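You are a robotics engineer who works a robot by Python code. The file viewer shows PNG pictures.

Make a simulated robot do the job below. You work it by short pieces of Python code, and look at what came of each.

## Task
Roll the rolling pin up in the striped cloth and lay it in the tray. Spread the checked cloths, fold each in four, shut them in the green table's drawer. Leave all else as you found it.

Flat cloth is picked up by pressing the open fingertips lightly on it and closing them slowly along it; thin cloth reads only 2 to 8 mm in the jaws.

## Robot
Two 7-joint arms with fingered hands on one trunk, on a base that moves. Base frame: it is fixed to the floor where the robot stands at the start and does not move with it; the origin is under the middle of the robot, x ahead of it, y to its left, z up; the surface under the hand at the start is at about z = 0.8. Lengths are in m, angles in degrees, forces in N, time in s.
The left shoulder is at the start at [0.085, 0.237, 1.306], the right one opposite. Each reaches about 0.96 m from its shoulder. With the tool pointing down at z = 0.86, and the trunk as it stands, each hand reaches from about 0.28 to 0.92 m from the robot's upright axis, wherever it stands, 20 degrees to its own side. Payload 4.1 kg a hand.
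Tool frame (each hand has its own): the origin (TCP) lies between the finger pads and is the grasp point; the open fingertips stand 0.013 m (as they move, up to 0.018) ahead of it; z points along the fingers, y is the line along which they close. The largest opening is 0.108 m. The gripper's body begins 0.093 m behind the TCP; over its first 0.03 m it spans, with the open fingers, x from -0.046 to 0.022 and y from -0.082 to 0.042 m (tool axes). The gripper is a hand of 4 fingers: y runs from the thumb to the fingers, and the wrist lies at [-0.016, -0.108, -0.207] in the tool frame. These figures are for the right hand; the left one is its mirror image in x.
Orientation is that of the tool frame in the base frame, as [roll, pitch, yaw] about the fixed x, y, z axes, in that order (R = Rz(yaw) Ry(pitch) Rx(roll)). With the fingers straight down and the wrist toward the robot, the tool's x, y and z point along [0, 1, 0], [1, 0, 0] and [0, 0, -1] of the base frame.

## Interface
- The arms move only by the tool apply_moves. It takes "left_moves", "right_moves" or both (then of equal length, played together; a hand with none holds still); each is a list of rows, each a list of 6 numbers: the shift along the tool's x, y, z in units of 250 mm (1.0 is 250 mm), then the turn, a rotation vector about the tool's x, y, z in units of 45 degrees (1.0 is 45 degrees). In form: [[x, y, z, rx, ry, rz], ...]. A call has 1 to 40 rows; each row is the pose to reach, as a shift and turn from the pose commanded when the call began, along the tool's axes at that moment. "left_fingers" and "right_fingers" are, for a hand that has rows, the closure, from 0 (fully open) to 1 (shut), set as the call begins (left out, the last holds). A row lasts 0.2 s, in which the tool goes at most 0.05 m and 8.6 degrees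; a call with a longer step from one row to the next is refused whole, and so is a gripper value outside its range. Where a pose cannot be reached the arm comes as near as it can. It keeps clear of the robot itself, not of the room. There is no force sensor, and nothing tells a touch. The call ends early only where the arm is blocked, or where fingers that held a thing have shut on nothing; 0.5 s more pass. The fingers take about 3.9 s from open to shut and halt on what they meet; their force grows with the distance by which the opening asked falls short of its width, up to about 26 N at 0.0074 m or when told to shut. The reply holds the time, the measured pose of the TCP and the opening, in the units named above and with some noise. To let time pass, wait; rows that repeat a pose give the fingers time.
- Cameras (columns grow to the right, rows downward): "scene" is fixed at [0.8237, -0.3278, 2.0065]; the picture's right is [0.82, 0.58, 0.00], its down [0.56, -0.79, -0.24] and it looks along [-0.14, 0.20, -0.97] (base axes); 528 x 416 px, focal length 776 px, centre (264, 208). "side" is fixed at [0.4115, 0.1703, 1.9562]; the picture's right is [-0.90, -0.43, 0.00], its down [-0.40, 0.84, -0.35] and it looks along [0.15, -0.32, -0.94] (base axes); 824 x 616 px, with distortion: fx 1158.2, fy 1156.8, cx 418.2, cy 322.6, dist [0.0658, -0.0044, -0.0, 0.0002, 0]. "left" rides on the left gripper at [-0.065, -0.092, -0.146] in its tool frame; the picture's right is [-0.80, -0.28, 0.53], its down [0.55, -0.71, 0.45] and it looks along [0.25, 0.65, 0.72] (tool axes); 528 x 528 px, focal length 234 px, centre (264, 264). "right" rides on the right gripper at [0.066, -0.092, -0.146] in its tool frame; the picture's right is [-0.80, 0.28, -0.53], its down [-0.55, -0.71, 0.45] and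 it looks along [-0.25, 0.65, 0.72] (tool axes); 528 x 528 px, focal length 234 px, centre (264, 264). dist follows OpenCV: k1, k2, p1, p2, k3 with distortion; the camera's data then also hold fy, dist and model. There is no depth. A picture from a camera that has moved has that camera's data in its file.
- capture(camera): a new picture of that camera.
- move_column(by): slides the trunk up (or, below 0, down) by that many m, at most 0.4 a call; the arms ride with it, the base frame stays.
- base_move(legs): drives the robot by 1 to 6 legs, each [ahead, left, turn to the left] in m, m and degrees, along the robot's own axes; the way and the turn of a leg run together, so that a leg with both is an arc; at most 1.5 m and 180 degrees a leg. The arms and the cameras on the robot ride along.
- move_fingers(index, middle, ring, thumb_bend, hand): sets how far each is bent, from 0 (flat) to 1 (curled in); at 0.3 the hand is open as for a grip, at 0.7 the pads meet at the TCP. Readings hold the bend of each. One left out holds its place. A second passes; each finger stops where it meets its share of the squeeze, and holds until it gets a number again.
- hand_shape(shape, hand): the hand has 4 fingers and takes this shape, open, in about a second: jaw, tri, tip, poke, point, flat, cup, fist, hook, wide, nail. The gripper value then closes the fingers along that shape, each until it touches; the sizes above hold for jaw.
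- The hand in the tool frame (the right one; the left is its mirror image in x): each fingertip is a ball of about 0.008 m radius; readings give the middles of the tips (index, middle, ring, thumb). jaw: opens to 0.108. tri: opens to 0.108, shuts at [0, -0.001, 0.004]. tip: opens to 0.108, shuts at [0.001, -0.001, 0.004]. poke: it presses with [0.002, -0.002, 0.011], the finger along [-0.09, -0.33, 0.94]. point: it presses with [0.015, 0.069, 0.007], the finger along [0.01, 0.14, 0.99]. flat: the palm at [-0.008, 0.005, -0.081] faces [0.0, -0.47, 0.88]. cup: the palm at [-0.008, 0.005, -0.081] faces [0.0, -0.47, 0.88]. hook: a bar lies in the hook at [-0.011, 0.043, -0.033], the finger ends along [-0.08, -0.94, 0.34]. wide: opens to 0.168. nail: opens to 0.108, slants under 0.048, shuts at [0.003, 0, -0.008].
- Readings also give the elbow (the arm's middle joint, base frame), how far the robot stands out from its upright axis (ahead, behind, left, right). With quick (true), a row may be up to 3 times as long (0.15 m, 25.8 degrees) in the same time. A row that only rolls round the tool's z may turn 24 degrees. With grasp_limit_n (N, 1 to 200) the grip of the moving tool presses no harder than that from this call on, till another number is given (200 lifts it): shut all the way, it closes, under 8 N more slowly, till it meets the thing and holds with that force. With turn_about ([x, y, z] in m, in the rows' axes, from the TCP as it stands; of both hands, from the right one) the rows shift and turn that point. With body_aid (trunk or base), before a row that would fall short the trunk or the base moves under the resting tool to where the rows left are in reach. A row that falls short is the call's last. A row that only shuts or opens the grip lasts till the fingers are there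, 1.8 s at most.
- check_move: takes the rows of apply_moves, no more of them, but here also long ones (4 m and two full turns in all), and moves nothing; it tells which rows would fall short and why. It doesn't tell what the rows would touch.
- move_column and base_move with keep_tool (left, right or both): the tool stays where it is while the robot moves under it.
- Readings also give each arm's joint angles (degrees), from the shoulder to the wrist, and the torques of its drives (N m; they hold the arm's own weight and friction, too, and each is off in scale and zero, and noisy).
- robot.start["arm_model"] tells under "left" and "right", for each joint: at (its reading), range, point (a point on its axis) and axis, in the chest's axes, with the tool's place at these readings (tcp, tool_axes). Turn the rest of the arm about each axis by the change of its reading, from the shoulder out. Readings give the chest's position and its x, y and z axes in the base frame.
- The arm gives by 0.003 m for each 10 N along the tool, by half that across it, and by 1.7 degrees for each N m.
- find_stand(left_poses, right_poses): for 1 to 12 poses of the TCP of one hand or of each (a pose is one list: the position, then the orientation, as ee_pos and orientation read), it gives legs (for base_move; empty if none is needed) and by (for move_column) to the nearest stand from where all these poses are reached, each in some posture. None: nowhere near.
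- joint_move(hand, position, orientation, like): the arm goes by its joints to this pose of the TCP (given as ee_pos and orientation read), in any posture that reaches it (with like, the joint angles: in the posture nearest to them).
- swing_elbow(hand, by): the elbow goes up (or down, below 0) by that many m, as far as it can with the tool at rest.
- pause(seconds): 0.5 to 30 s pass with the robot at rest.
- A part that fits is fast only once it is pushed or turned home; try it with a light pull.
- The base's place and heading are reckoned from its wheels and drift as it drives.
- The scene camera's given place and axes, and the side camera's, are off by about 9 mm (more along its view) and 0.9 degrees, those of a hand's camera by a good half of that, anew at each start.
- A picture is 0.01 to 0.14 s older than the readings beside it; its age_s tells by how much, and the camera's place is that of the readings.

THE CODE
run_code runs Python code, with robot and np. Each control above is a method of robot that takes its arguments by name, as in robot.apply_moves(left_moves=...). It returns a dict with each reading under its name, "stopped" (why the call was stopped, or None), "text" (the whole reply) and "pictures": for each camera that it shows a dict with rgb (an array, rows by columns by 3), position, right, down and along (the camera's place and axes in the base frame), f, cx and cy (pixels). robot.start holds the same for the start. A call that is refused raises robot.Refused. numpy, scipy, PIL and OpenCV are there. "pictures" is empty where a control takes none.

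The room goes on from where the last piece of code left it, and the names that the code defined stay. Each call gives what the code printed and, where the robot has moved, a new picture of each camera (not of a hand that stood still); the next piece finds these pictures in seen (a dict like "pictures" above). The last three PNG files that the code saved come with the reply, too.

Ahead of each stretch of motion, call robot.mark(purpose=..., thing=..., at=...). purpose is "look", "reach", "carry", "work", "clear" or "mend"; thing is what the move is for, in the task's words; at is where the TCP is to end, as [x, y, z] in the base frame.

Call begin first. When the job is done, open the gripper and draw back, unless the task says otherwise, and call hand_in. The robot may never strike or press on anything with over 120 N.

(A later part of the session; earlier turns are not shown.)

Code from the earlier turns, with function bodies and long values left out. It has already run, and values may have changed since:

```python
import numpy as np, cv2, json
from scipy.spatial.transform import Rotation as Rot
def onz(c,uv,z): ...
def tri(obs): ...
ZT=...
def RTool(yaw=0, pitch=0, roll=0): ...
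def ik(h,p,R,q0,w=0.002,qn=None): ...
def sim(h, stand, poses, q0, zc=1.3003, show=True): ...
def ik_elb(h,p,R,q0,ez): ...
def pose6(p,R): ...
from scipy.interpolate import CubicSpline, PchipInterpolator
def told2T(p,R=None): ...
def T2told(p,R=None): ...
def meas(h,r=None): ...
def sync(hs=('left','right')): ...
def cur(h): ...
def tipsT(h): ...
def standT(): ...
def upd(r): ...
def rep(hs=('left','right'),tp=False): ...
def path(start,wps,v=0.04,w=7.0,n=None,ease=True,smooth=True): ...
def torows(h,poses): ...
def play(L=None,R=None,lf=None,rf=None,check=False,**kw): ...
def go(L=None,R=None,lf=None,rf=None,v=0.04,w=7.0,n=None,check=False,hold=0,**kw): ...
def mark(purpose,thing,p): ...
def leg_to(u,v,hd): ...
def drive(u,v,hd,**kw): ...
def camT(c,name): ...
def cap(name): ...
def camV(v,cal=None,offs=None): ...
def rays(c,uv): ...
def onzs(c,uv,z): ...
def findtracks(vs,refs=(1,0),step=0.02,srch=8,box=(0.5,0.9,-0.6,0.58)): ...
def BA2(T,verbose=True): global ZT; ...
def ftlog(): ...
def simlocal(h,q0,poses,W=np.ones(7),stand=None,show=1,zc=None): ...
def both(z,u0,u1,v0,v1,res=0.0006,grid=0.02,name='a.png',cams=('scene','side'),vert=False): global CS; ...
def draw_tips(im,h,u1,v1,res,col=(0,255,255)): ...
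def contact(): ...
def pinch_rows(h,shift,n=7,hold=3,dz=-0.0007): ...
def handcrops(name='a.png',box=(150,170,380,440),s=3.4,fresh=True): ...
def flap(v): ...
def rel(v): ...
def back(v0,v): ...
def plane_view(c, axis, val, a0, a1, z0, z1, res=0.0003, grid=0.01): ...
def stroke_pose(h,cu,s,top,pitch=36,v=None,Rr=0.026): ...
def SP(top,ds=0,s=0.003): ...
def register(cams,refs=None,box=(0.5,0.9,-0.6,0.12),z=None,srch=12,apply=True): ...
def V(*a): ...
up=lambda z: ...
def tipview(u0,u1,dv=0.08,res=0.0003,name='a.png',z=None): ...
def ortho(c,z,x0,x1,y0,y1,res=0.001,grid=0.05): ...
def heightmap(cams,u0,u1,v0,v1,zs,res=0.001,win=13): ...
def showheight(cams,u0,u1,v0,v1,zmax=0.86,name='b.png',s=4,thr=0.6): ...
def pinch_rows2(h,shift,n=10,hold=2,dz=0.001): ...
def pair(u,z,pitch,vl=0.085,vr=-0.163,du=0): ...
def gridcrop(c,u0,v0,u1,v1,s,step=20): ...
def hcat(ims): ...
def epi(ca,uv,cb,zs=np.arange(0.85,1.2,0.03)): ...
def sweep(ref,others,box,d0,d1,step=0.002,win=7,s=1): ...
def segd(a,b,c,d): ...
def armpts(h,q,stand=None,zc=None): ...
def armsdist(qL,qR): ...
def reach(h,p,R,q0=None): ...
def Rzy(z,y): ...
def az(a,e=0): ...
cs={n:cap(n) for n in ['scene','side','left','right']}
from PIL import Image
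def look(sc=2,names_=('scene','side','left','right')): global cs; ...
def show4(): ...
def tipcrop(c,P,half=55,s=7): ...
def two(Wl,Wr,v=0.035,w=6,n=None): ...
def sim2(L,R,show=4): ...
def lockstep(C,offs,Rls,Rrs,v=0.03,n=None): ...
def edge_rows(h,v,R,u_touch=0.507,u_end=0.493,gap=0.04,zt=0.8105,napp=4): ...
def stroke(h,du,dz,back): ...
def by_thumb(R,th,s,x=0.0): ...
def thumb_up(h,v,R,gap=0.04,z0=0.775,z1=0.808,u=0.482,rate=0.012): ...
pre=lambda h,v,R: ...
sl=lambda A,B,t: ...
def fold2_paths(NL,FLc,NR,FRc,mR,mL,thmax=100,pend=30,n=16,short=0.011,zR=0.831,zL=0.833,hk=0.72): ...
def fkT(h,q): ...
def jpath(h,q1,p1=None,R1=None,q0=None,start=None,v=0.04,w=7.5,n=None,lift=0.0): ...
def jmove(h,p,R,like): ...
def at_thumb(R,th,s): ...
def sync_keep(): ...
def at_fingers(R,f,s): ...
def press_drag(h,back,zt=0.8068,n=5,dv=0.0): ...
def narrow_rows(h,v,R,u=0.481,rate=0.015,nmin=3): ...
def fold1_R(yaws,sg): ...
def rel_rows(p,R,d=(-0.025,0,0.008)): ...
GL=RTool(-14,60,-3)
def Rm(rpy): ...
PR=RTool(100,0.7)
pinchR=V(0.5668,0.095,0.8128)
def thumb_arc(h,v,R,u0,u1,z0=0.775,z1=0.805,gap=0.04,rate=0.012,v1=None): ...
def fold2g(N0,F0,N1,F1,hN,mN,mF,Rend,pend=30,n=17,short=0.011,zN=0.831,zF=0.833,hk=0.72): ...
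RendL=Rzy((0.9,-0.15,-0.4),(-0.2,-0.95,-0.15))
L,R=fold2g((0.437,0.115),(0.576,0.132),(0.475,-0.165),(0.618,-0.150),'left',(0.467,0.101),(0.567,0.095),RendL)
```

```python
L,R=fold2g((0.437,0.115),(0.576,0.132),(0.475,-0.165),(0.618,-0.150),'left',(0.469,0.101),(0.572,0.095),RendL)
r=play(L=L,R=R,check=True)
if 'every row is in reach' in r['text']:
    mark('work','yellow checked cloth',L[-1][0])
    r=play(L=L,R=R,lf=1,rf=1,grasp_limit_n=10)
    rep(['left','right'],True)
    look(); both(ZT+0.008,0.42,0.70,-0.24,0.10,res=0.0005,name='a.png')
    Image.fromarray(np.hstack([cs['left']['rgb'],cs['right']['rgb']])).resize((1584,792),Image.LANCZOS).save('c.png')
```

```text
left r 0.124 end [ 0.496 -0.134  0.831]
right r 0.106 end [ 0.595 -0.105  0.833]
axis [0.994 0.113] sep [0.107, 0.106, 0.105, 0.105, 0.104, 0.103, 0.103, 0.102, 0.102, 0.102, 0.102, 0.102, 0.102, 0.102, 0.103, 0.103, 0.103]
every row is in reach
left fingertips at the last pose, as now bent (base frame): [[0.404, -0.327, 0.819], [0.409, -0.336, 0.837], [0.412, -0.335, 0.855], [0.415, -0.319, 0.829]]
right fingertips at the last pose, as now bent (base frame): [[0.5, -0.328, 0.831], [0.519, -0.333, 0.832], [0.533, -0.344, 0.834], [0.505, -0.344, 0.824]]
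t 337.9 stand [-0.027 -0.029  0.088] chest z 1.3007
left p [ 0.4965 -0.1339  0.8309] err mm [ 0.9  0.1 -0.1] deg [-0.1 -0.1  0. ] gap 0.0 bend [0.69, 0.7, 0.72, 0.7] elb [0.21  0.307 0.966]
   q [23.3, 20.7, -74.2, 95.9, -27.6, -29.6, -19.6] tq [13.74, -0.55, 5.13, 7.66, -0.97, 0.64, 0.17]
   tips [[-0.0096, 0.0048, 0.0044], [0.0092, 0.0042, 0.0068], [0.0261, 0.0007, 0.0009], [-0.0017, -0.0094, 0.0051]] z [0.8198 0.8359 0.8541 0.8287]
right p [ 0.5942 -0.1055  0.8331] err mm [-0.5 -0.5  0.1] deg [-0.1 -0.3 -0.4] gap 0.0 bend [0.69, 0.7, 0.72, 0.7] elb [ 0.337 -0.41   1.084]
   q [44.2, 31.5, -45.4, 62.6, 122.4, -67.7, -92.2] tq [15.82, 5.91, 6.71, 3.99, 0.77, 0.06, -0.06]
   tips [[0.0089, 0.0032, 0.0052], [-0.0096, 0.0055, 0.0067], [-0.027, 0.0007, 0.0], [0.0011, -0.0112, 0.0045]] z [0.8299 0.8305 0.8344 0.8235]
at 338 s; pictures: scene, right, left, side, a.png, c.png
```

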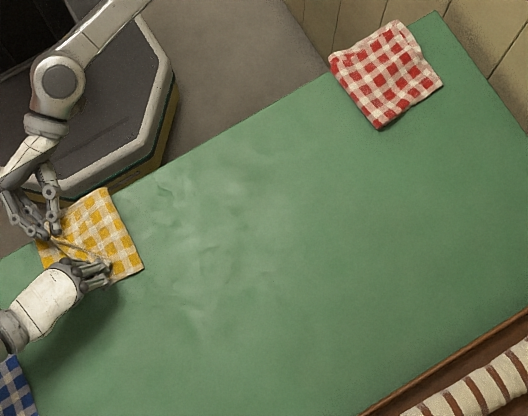

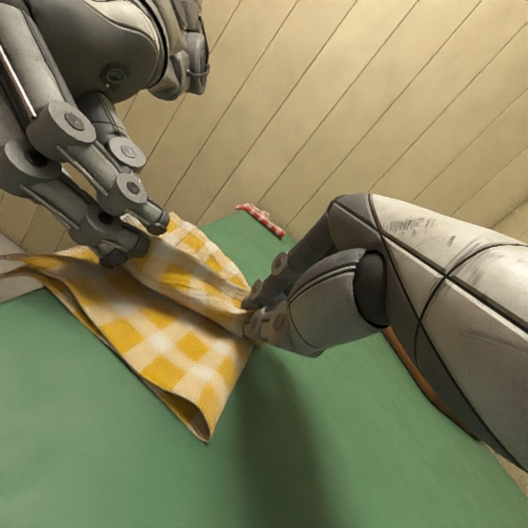

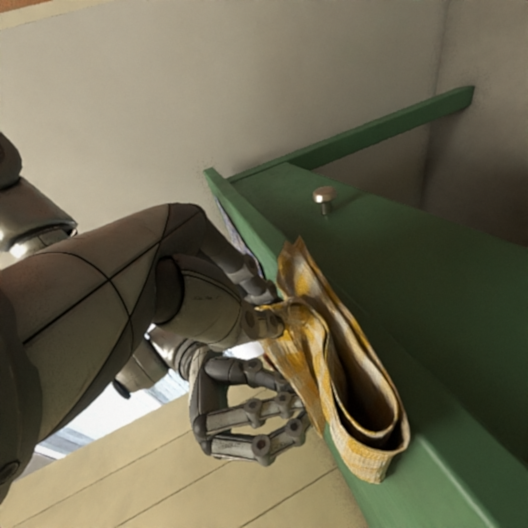

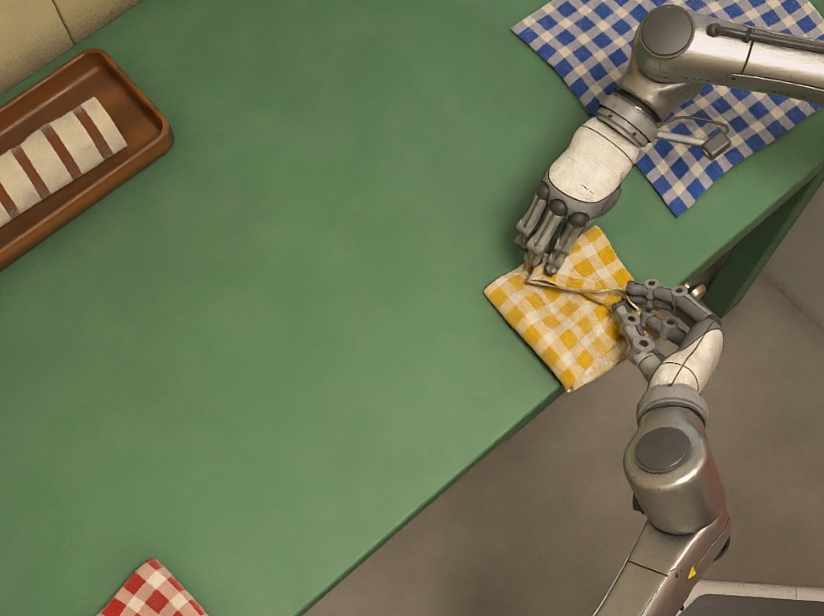

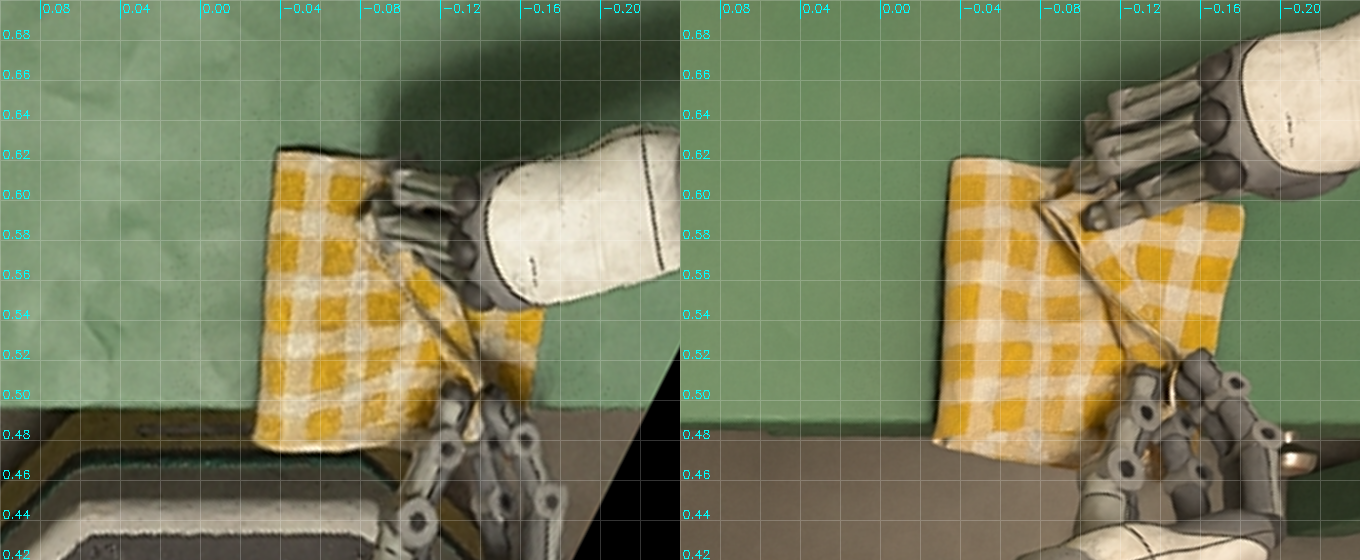

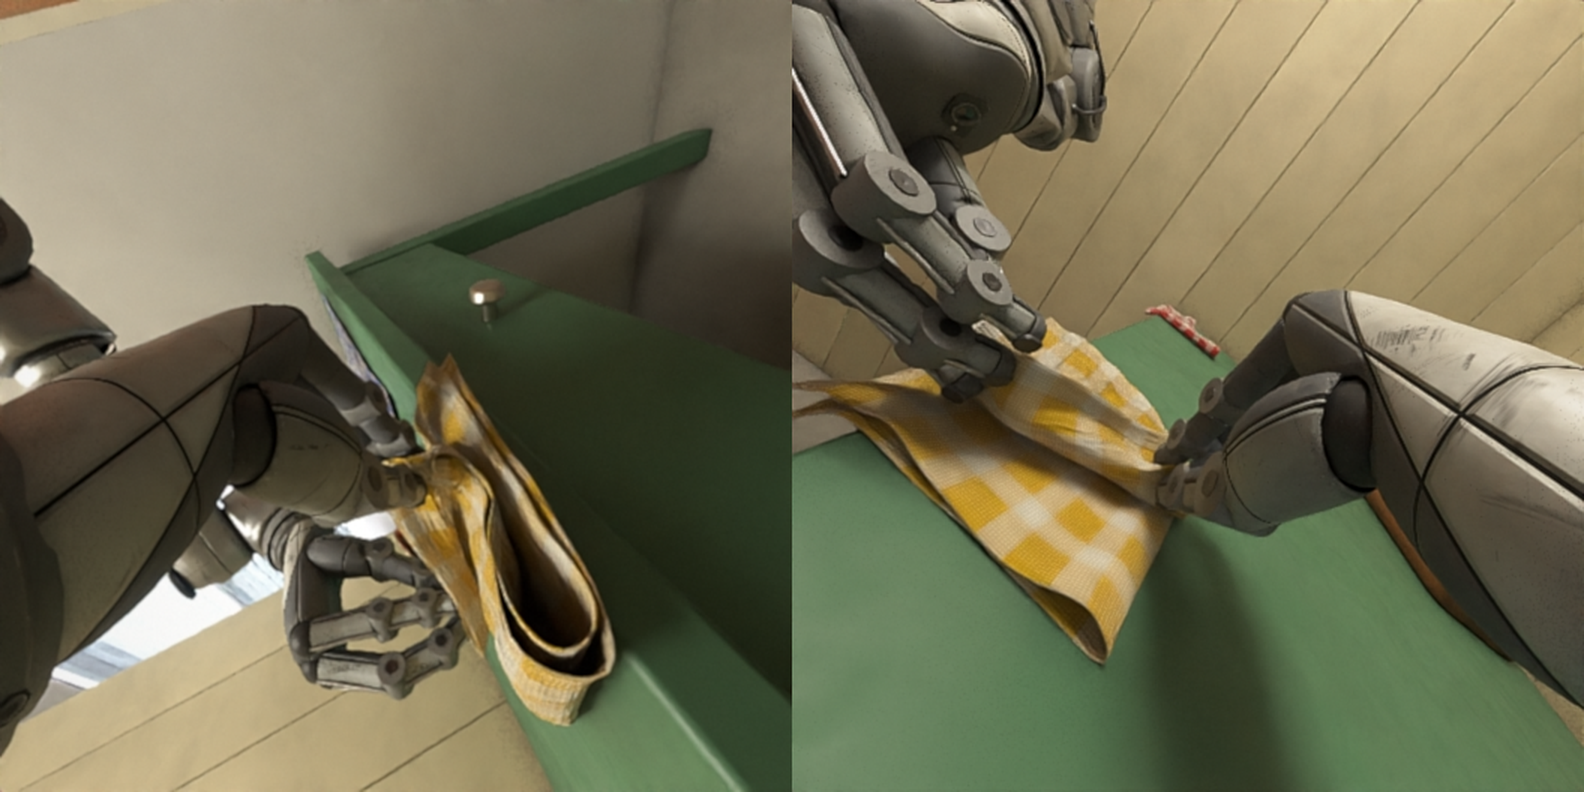

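```python
pr,Rr=cur('right'); SR=RTool(89,-8)
def fing_rows(R0_,R1_,pts,s0,s1,nopen,nturn):
    rows=[]
    for k,f_ in enumerate(pts):
        s=s0+(s1-s0)*min(1,(k+1.0)/nopen); Rk=sl(R0_,R1_,min(1,(k+1.0)/nturn)); rows.append((at_fingers(Rk,V(*f_),s),Rk))
    return rows
f0=pr+Rr[:,1]*0.005+Rr[:,2]*0.004; print(f0)
pts=[(0.594,-0.096,0.832),(0.595,-0.092,0.831),(0.596,-0.087,0.829),(0.597,-0.083,0.827),(0.598,-0.080,0.824),(0.598,-0.079,0.820),(0.598,-0.080,0.8175),(0.597,-0.090,0.8165),(0.594,-0.108,0.8155),(0.591,-0.128,0.8152),(0.588,-0.148,0.8165),(0.585,-0.166,0.822),(0.583,-0.180,0.830)]
R=fing_rows(Rr,SR,pts,0.005,0.036,7.5,7)
sim2(None,R,show=3)
r=play(R=R,check=True)
if 'every row is in reach' in r['text']:
    mark('work','yellow checked cloth',R[-1][0])
    r=play(R=R,rf=0.48,grasp_limit_n=12)
    rep(['left','right'],True)
    look(); both(ZT+0.008,0.42,0.70,-0.24,0.10,res=0.0005,name='a.png')
    Image.fromarray(np.hstack([cs['left']['rgb'],cs['right']['rgb']])).resize((1584,792),Image.LANCZOS).save('c.png')
```

```text
[ 0.5937 -0.0988  0.8321]
0 [ 0.595 -0.106  0.832] err 0.000 [ 46  33 -49  66 119 -64 -86] elb [ 0.34  -0.415  1.094]
3 [ 0.598 -0.105  0.828] err 0.000 [ 51  37 -63  79 103 -52 -62] elb [ 0.356 -0.427  1.127]
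6 [ 0.597 -0.113  0.826] err 0.000 [ 58  37 -75  85  86 -51 -37] elb [ 0.379 -0.417  1.16 ]
9 [ 0.59  -0.163  0.824] err 0.000 [ 56  43 -74  88  88 -51 -41] elb [ 0.362 -0.453  1.165]
12 [ 0.582 -0.215  0.839] err 0.000 [ 55  49 -73  92  91 -52 -45] elb [ 0.343 -0.49   1.181]
min arm dist 0.146
every row is in reach
right fingertips at the last pose, as now bent (base frame): [[0.445, -0.427, 0.834], [0.463, -0.434, 0.833], [0.477, -0.444, 0.84], [0.447, -0.443, 0.836]]
t 341.1 stand [-0.027 -0.029  0.088] chest z 1.3003
left p [ 0.496  -0.1339  0.8312] err mm [0.3 0.1 0.2] deg [-0.1 -0.1  0. ] gap 0.0 bend [0.69, 0.7, 0.72, 0.7] elb [0.209 0.308 0.966]
   q [23.3, 20.7, -74.3, 96.0, -27.5, -29.7, -19.6] tq [12.9, -1.37, 4.81, 8.18, -1.12, 0.59, 0.08]
   tips [[-0.0096, 0.0048, 0.0044], [0.0092, 0.0042, 0.0068], [0.0261, 0.0007, 0.0009], [-0.0017, -0.0094, 0.0051]] z [0.8201 0.8362 0.8544 0.829 ]
right p [ 0.5814 -0.2151  0.8396] err mm [-1.  -0.   0.6] deg [ 0.2 -0.  -0.4] gap 0.0557 bend [0.49, 0.49, 0.49, 0.49] elb [ 0.344 -0.494  1.186]
   q [55.2, 50.2, -73.6, 93.2, 91.3, -50.3, -43.4] tq [15.05, 6.71, 8.85, 1.94, -0.7, 0.38, -0.05]
   tips [[0.0087, 0.0356, 0.0038], [-0.0104, 0.0361, 0.0045], [-0.0287, 0.0366, 0.0004], [-0.0031, -0.0362, 0.0034]] z [0.831  0.8302 0.8342 0.8411]
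at 341 s; pictures: scene, right, side, a.png, c.png
```

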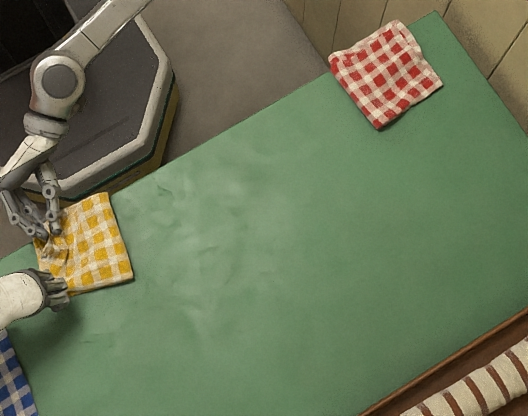

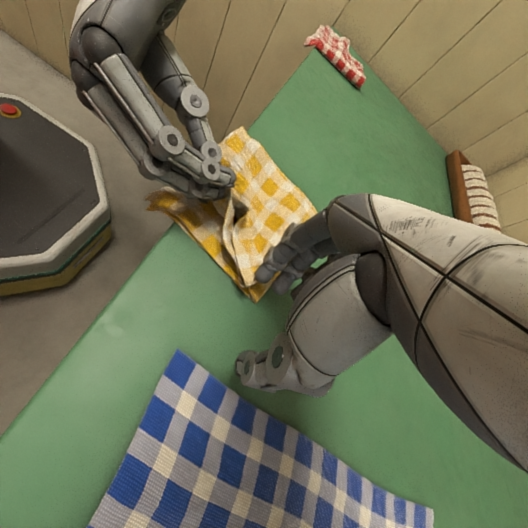

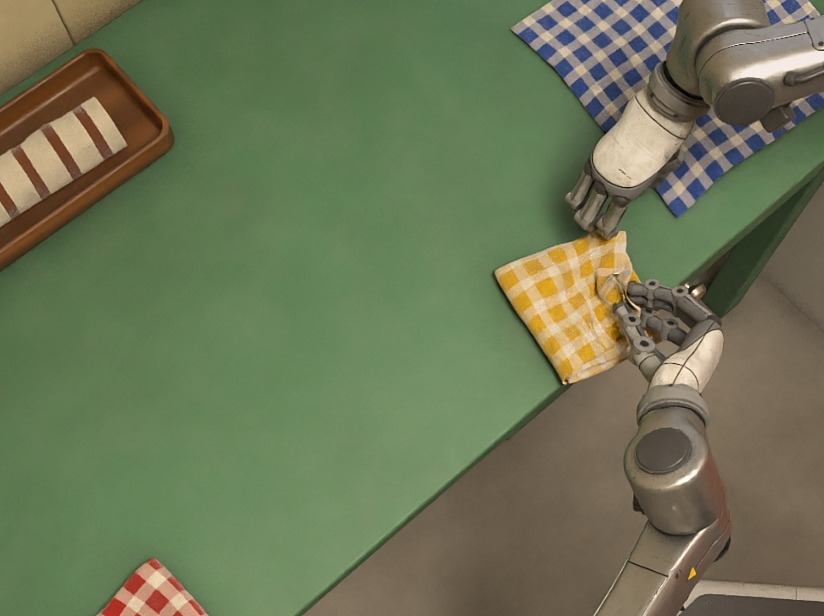

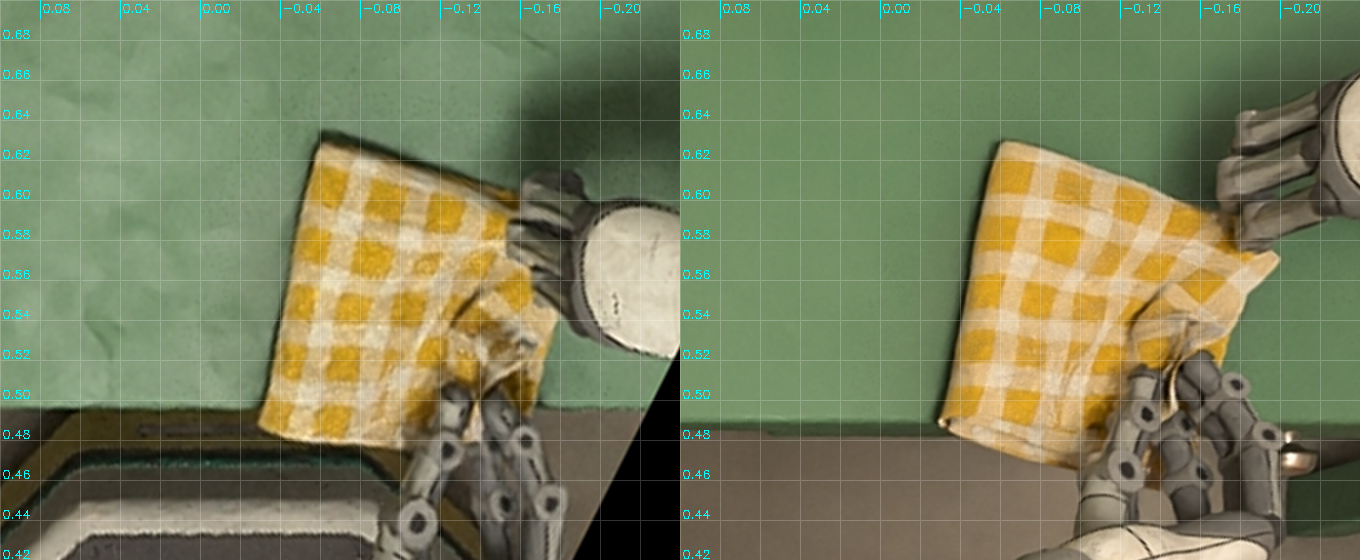

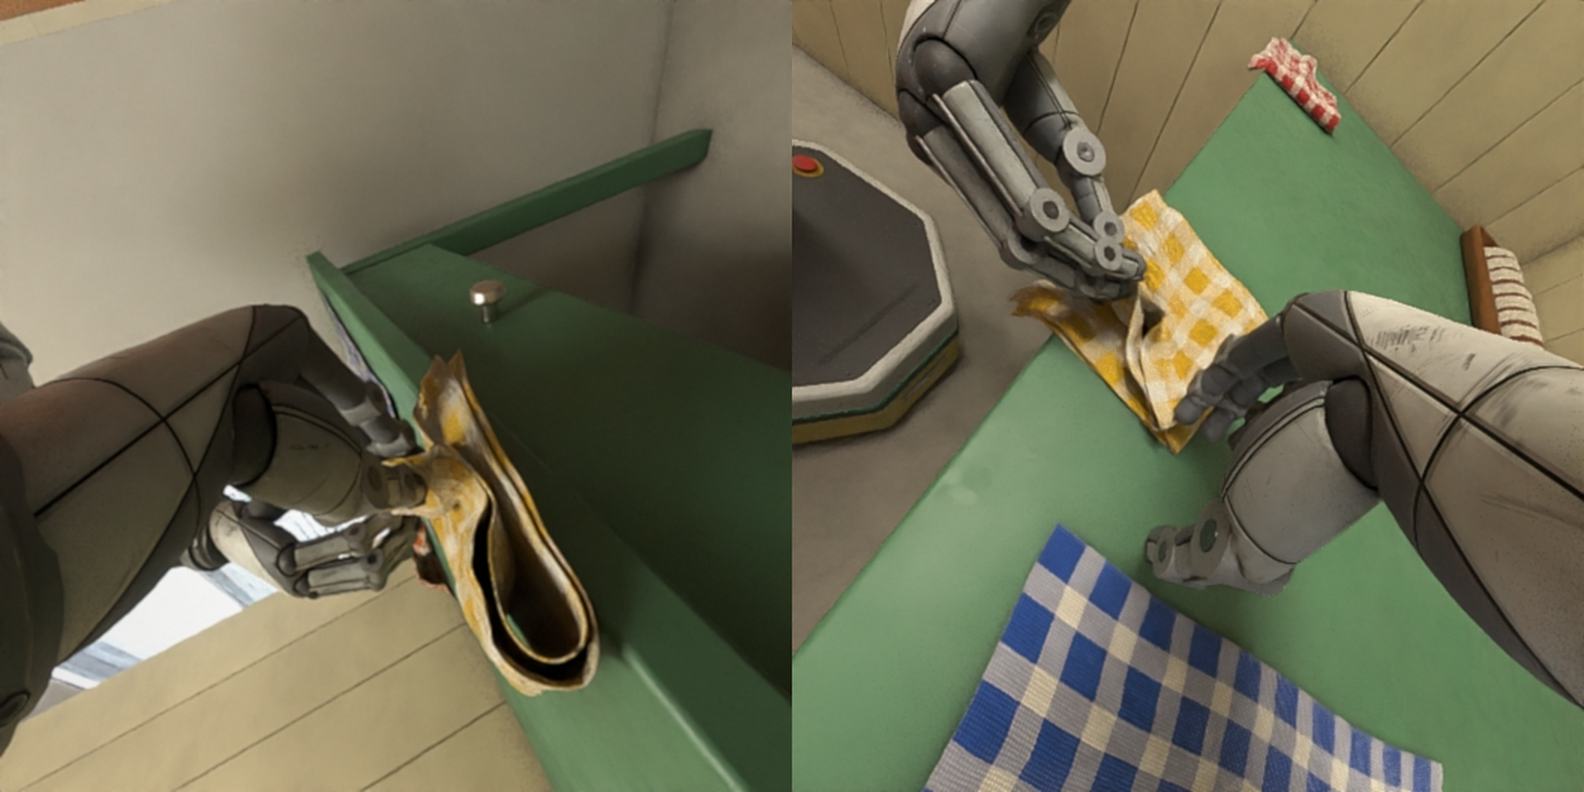

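```python
print(tri([(cs['right'],(147,200)),(cs['left'],(291,235))]))
print(tri([(cs['right'],(146,209)),(cs['left'],(308,233))]))
for z in (0.80,0.81): print(onz(cs['right'],(254,301),z),onz(cs['right'],(247,286),z+0.008))
Image.fromarray(cs['right']['rgb'][110:330,120:340]).resize((880,880),Image.LANCZOS).save('b.png')
Image.fromarray(cs['left']['rgb'][210:480,220:430]).resize((840,1080),Image.LANCZOS).save('c.png')
```

```text
(array([ 0.4557, -0.1567,  0.7868]), [array([-1.8, -0.3]), array([0.6, 1.7])])
(array([ 0.458 , -0.1563,  0.773 ]), [array([0.5, 0. ]), array([-0.2, -0.5])])
[ 0.5859 -0.1929  0.8   ] [ 0.5713 -0.1875  0.808 ]
[ 0.5823 -0.1974  0.81  ] [ 0.5683 -0.1925  0.818 ]
at 341 s; pictures: b.png, c.png
```

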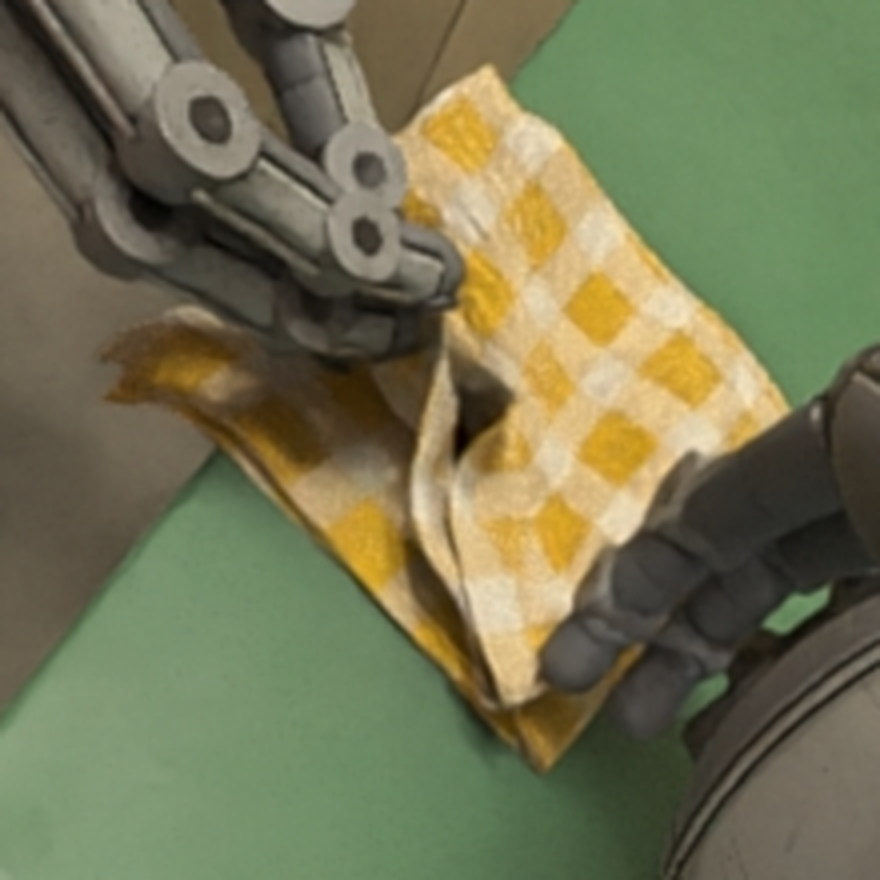

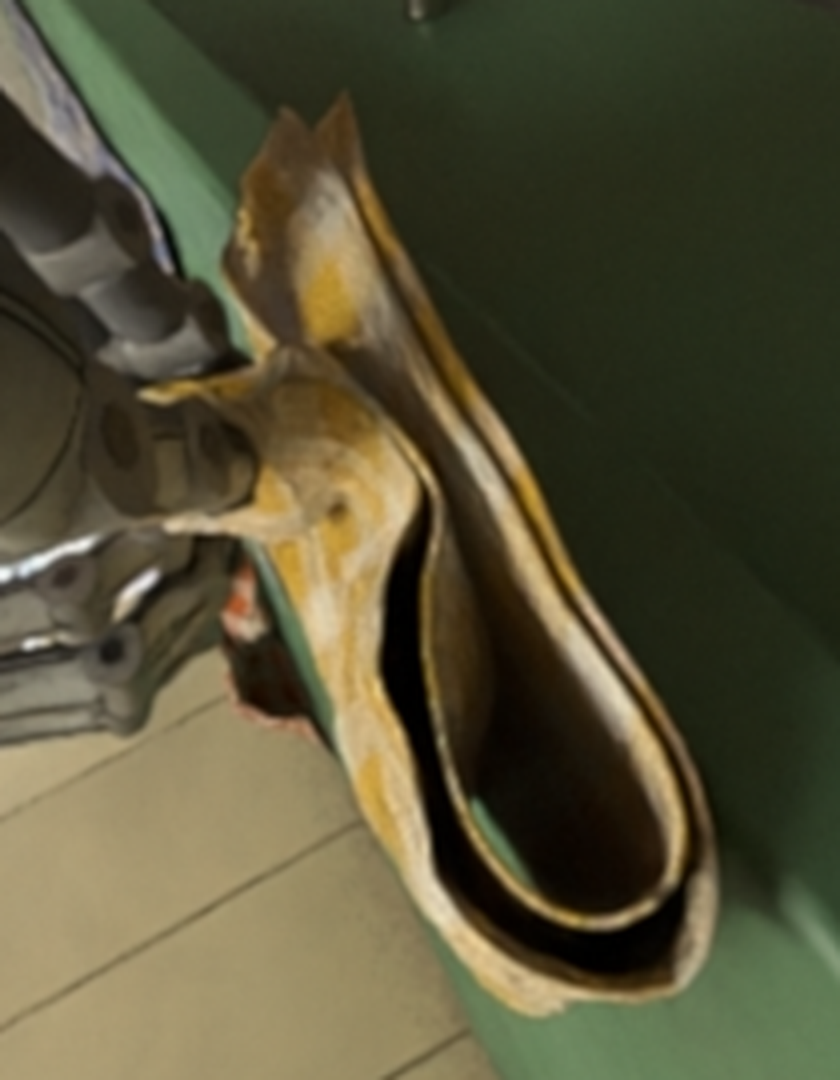

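```python
pl,Rl=cur('left')
p1=V(0.480,-0.144,0.827)
L=path(cur('left'),[(p1,Rl)],n=3)
mark('work','yellow checked cloth',p1)
r=play(L=L)
L=[(p1+V(0,-0.003,0),Rl),(p1+V(0,-0.007,0),Rl),(p1+V(-0.001,-0.012,0.001),Rl),(p1+V(-0.002,-0.017,0.003),Rl),(p1+V(-0.005,-0.022,0.010),Rl),(p1+V(-0.010,-0.024,0.022),Rl),(p1+V(-0.016,-0.024,0.034),Rl)]
mark('clear','yellow checked cloth',L[-1][0])
r=play(L=L,lf=0.65)
rep(['left','right'],True)
look(); both(ZT+0.008,0.42,0.70,-0.24,0.10,res=0.0005,name='a.png')
Image.fromarray(cs['right']['rgb'][110:330,120:340]).resize((880,880),Image.LANCZOS).save('b.png')
Image.fromarray(cs['left']['rgb'][210:480,220:490]).resize((1080,1080),Image.LANCZOS).save('c.png')
```

```text
t 344.2 stand [-0.027 -0.029  0.088] chest z 1.3003
left p [ 0.4641 -0.1678  0.8612] err mm [0.1 0.2 0.2] deg [ 0.  -0.2  0. ] gap 0.0368 bend [0.55, 0.56, 0.56, 0.57] elb [0.212 0.286 0.961]
   q [24.0, 17.6, -77.3, 101.4, -26.2, -38.6, -21.9] tq [11.74, -2.44, 4.9, 8.84, -1.34, 0.81, 0.23]
   tips [[-0.0093, 0.0273, 0.0051], [0.0106, 0.0267, 0.0043], [0.0282, 0.0269, 0.0005], [0.0015, -0.0279, 0.0034]] z [0.8468 0.8652 0.8827 0.8652]
right p [ 0.5811 -0.2156  0.8397] err mm [-1.3 -0.5  0.7] deg [ 0.2 -0.  -0.4] gap 0.0557 bend [0.49, 0.49, 0.49, 0.49] elb [ 0.344 -0.494  1.186]
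   q [55.2, 50.2, -73.6, 93.2, 91.3, -50.3, -43.4] tq [15.19, 6.61, 9.2, 1.81, -0.73, 0.54, -0.04]
   tips [[0.0087, 0.0356, 0.0038], [-0.0104, 0.0361, 0.0045], [-0.0287, 0.0366, 0.0004], [-0.0031, -0.0362, 0.0034]] z [0.8311 0.8303 0.8343 0.8412]
at 344 s; pictures: scene, left, side, a.png, b.png, c.png
```

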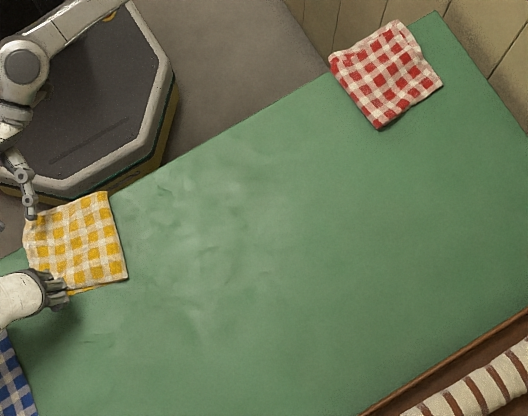

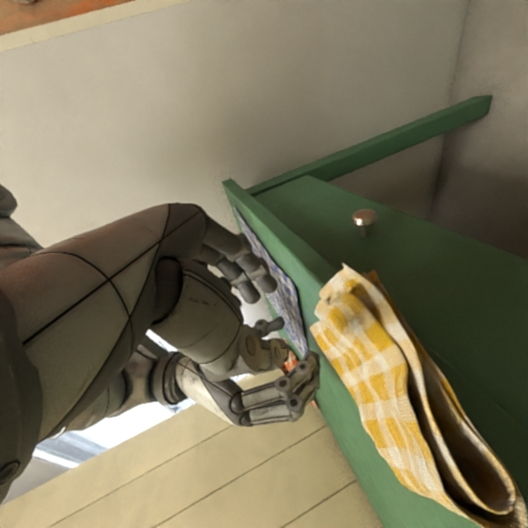

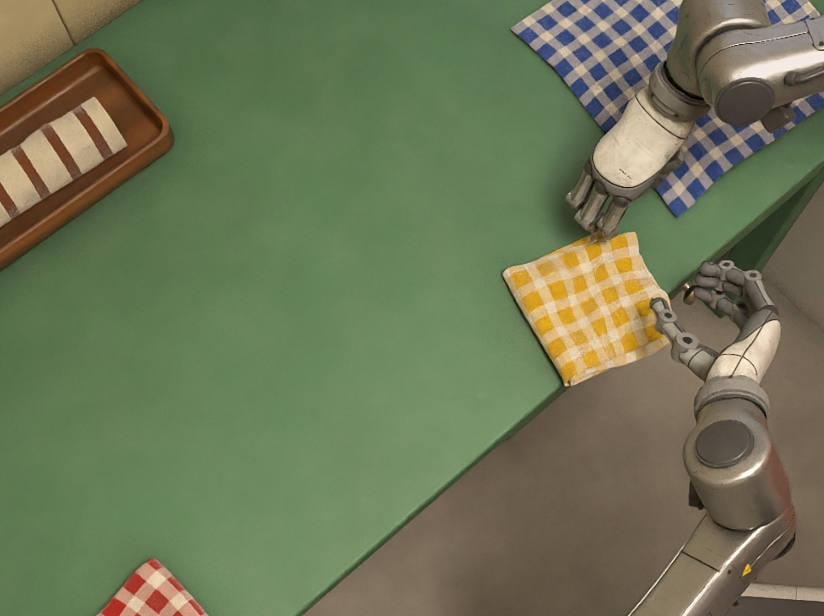

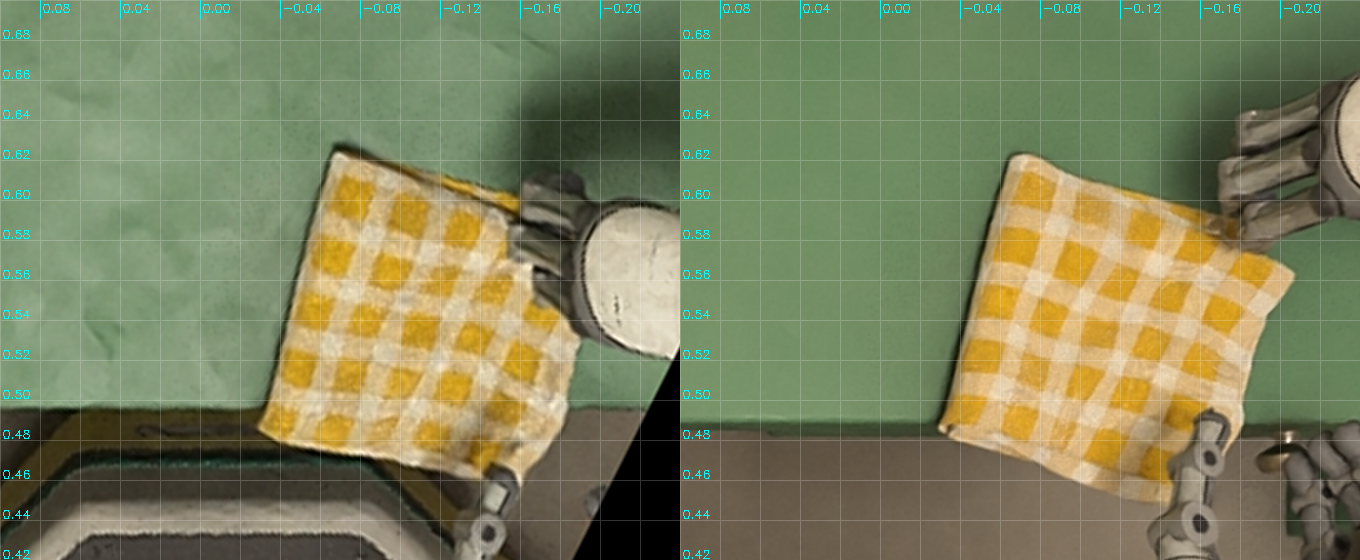

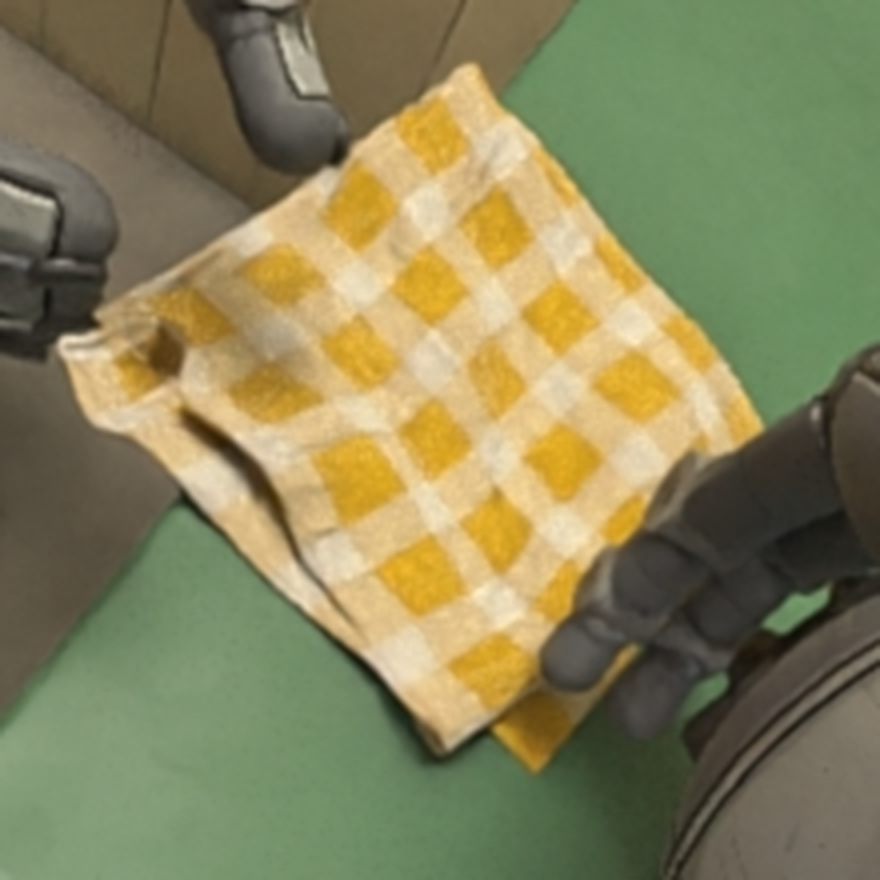

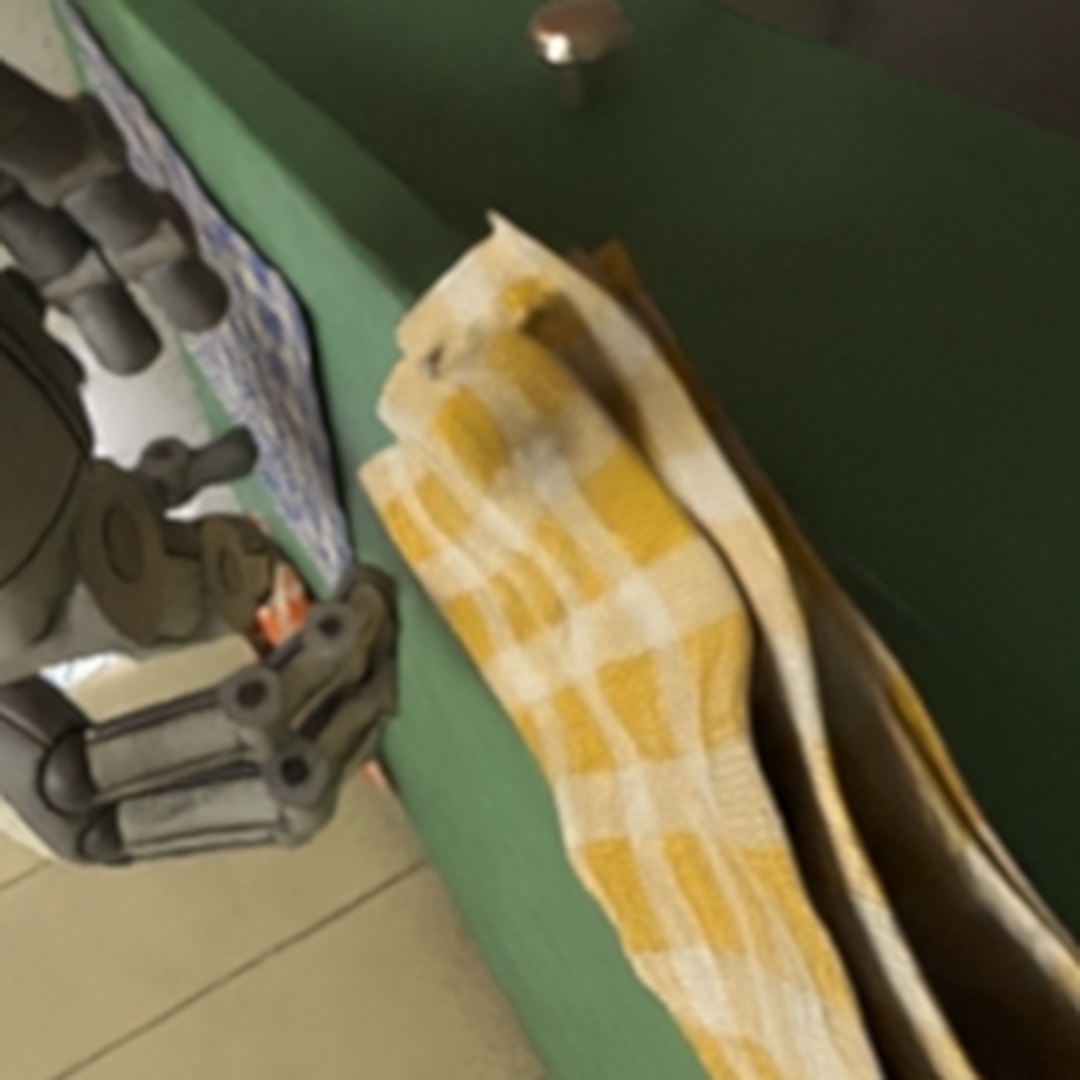

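```python
pl,Rl=cur('left'); pr,Rr=cur('right')
SL=RTool(-15,0.7); TPR=RTool(12,22); TPL=RTool(-20,22)
pS=V(0.551,-0.088,0.8135)
Wl=[(V(0.475,-0.145,0.882),sl(Rl,SL,0.25)),(V(0.53,-0.10,0.872),sl(Rl,SL,0.75)),(pS+up(0.024),SL)]
Wr=[(V(0.585,-0.29,0.875),sl(Rr,TPR,0.25)),(V(0.585,-0.365,0.89),TPR)]
L,R=two(Wl,Wr,v=0.04,w=7.5)
print(len(L)); sim2(L,R,show=3)
r=play(L=L,R=R,check=True)
if 'every row is in reach' in r['text']:
    mark('reach','yellow checked cloth',L[-1][0])
    r=play(L=L,R=R,lf=0.44,rf=0.86)
    rep(['left','right'],True)
    look(); both(ZT+0.008,0.42,0.70,-0.24,0.10,res=0.0005,name='a.png')
    Image.fromarray(np.hstack([cs['left']['rgb'],cs['right']['rgb']])).resize((1584,792),Image.LANCZOS).save('c.png')
```

```text
17
0 [ 0.465 -0.165  0.865] err 0.000 [ 23  17 -76 102 -25 -41 -21] elb [0.207 0.282 0.959]
3 [ 0.474 -0.147  0.882] err 0.000 [ 18  12 -69 106 -23 -51 -13] elb [0.176 0.255 0.942]
6 [ 0.49  -0.129  0.881] err 0.000 [ 14   6 -61 105 -22 -58  -5] elb [0.154 0.219 0.932]
9 [ 0.514 -0.111  0.877] err 0.000 [ 13   0 -51 102 -20 -65   3] elb [0.148 0.178 0.931]
12 [ 0.535 -0.097  0.869] err 0.000 [ 14  -7 -42  98 -18 -71  11] elb [0.152 0.137 0.939]
15 [ 0.549 -0.089  0.841] err 0.000 [ 15 -13 -33  91 -17 -74  21] elb [0.158 0.105 0.948]
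16 [ 0.551 -0.088  0.838] err 0.000 [ 16 -13 -32  90 -17 -74  22] elb [0.16  0.101 0.95 ]
0 [ 0.583 -0.227  0.845] err 0.000 [ 55  52 -73  94  92 -49 -43] elb [ 0.335 -0.503  1.189]
3 [ 0.585 -0.286  0.874] err 0.000 [ 50  62 -70 101  88 -39 -32] elb [ 0.287 -0.558  1.209]
6 [ 0.585 -0.316  0.881] err 0.000 [ 42  68 -67 106  73 -28 -12] elb [ 0.245 -0.586  1.208]
9 [ 0.585 -0.341  0.886] err 0.000 [ 29  68 -56 108  48 -25  13] elb [ 0.194 -0.6    1.173]
12 [ 0.585 -0.358  0.889] err 0.000 [ 14  61 -40 109  28 -29  30] elb [ 0.142 -0.588  1.11 ]
15 [ 0.585 -0.365  0.89 ] err 0.000 [  6  50 -29 110  12 -36  39] elb [ 0.103 -0.55   1.045]
16 [ 0.585 -0.365  0.89 ] err 0.000 [  5  48 -28 110  10 -36  40] elb [ 0.099 -0.543  1.037]
min arm dist 0.174
every row is in reach
left fingertips at the last pose, as now bent (base frame): [[0.491, -0.328, 0.833], [0.502, -0.313, 0.834], [0.513, -0.299, 0.838], [0.454, -0.285, 0.834]]
right fingertips at the last pose, as now bent (base frame): [[0.431, -0.571, 0.901], [0.427, -0.588, 0.901], [0.422, -0.606, 0.905], [0.363, -0.568, 0.874]]
t 348.7 stand [-0.027 -0.029  0.088] chest z 1.3005
left p [ 0.5508 -0.0877  0.838 ] err mm [-0.2  0.3  0.5] deg [-0.2 -0.3 -0.3] gap 0.0584 bend [0.48, 0.47, 0.48, 0.48] elb [0.259 0.234 0.98 ]
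   q [30.7, 10.1, -57.8, 95.1, 1.2, -76.7, 54.1] tq [17.6, -2.14, 5.04, 7.47, -1.52, 0.59, 0.11]
   tips [[-0.0085, 0.0367, 0.0039], [0.0099, 0.0383, 0.0038], [0.0281, 0.0385, -0.0005], [0.005, -0.038, 0.0018]] z [0.8348 0.8349 0.8391 0.8355]
right p [ 0.5831 -0.3643  0.8907] err mm [-1.9  0.7  0.7] deg [-0.1 -0.  -0.2] gap 0.0124 bend [0.64, 0.64, 0.64, 0.65] elb [ 0.094 -0.537  1.03 ]
   q [3.5, 46.8, -25.8, 111.2, 10.6, -37.5, 38.5] tq [7.03, 8.33, 7.47, 5.17, -1.77, 0.97, -0.14]
   tips [[0.0077, 0.0141, 0.0042], [-0.01, 0.0154, 0.0048], [-0.0279, 0.0152, -0.0006], [0.0002, -0.0162, 0.0034]] z [0.8921 0.892  0.897  0.8815]
at 349 s; pictures: scene, right, left, side, a.png, c.png
```

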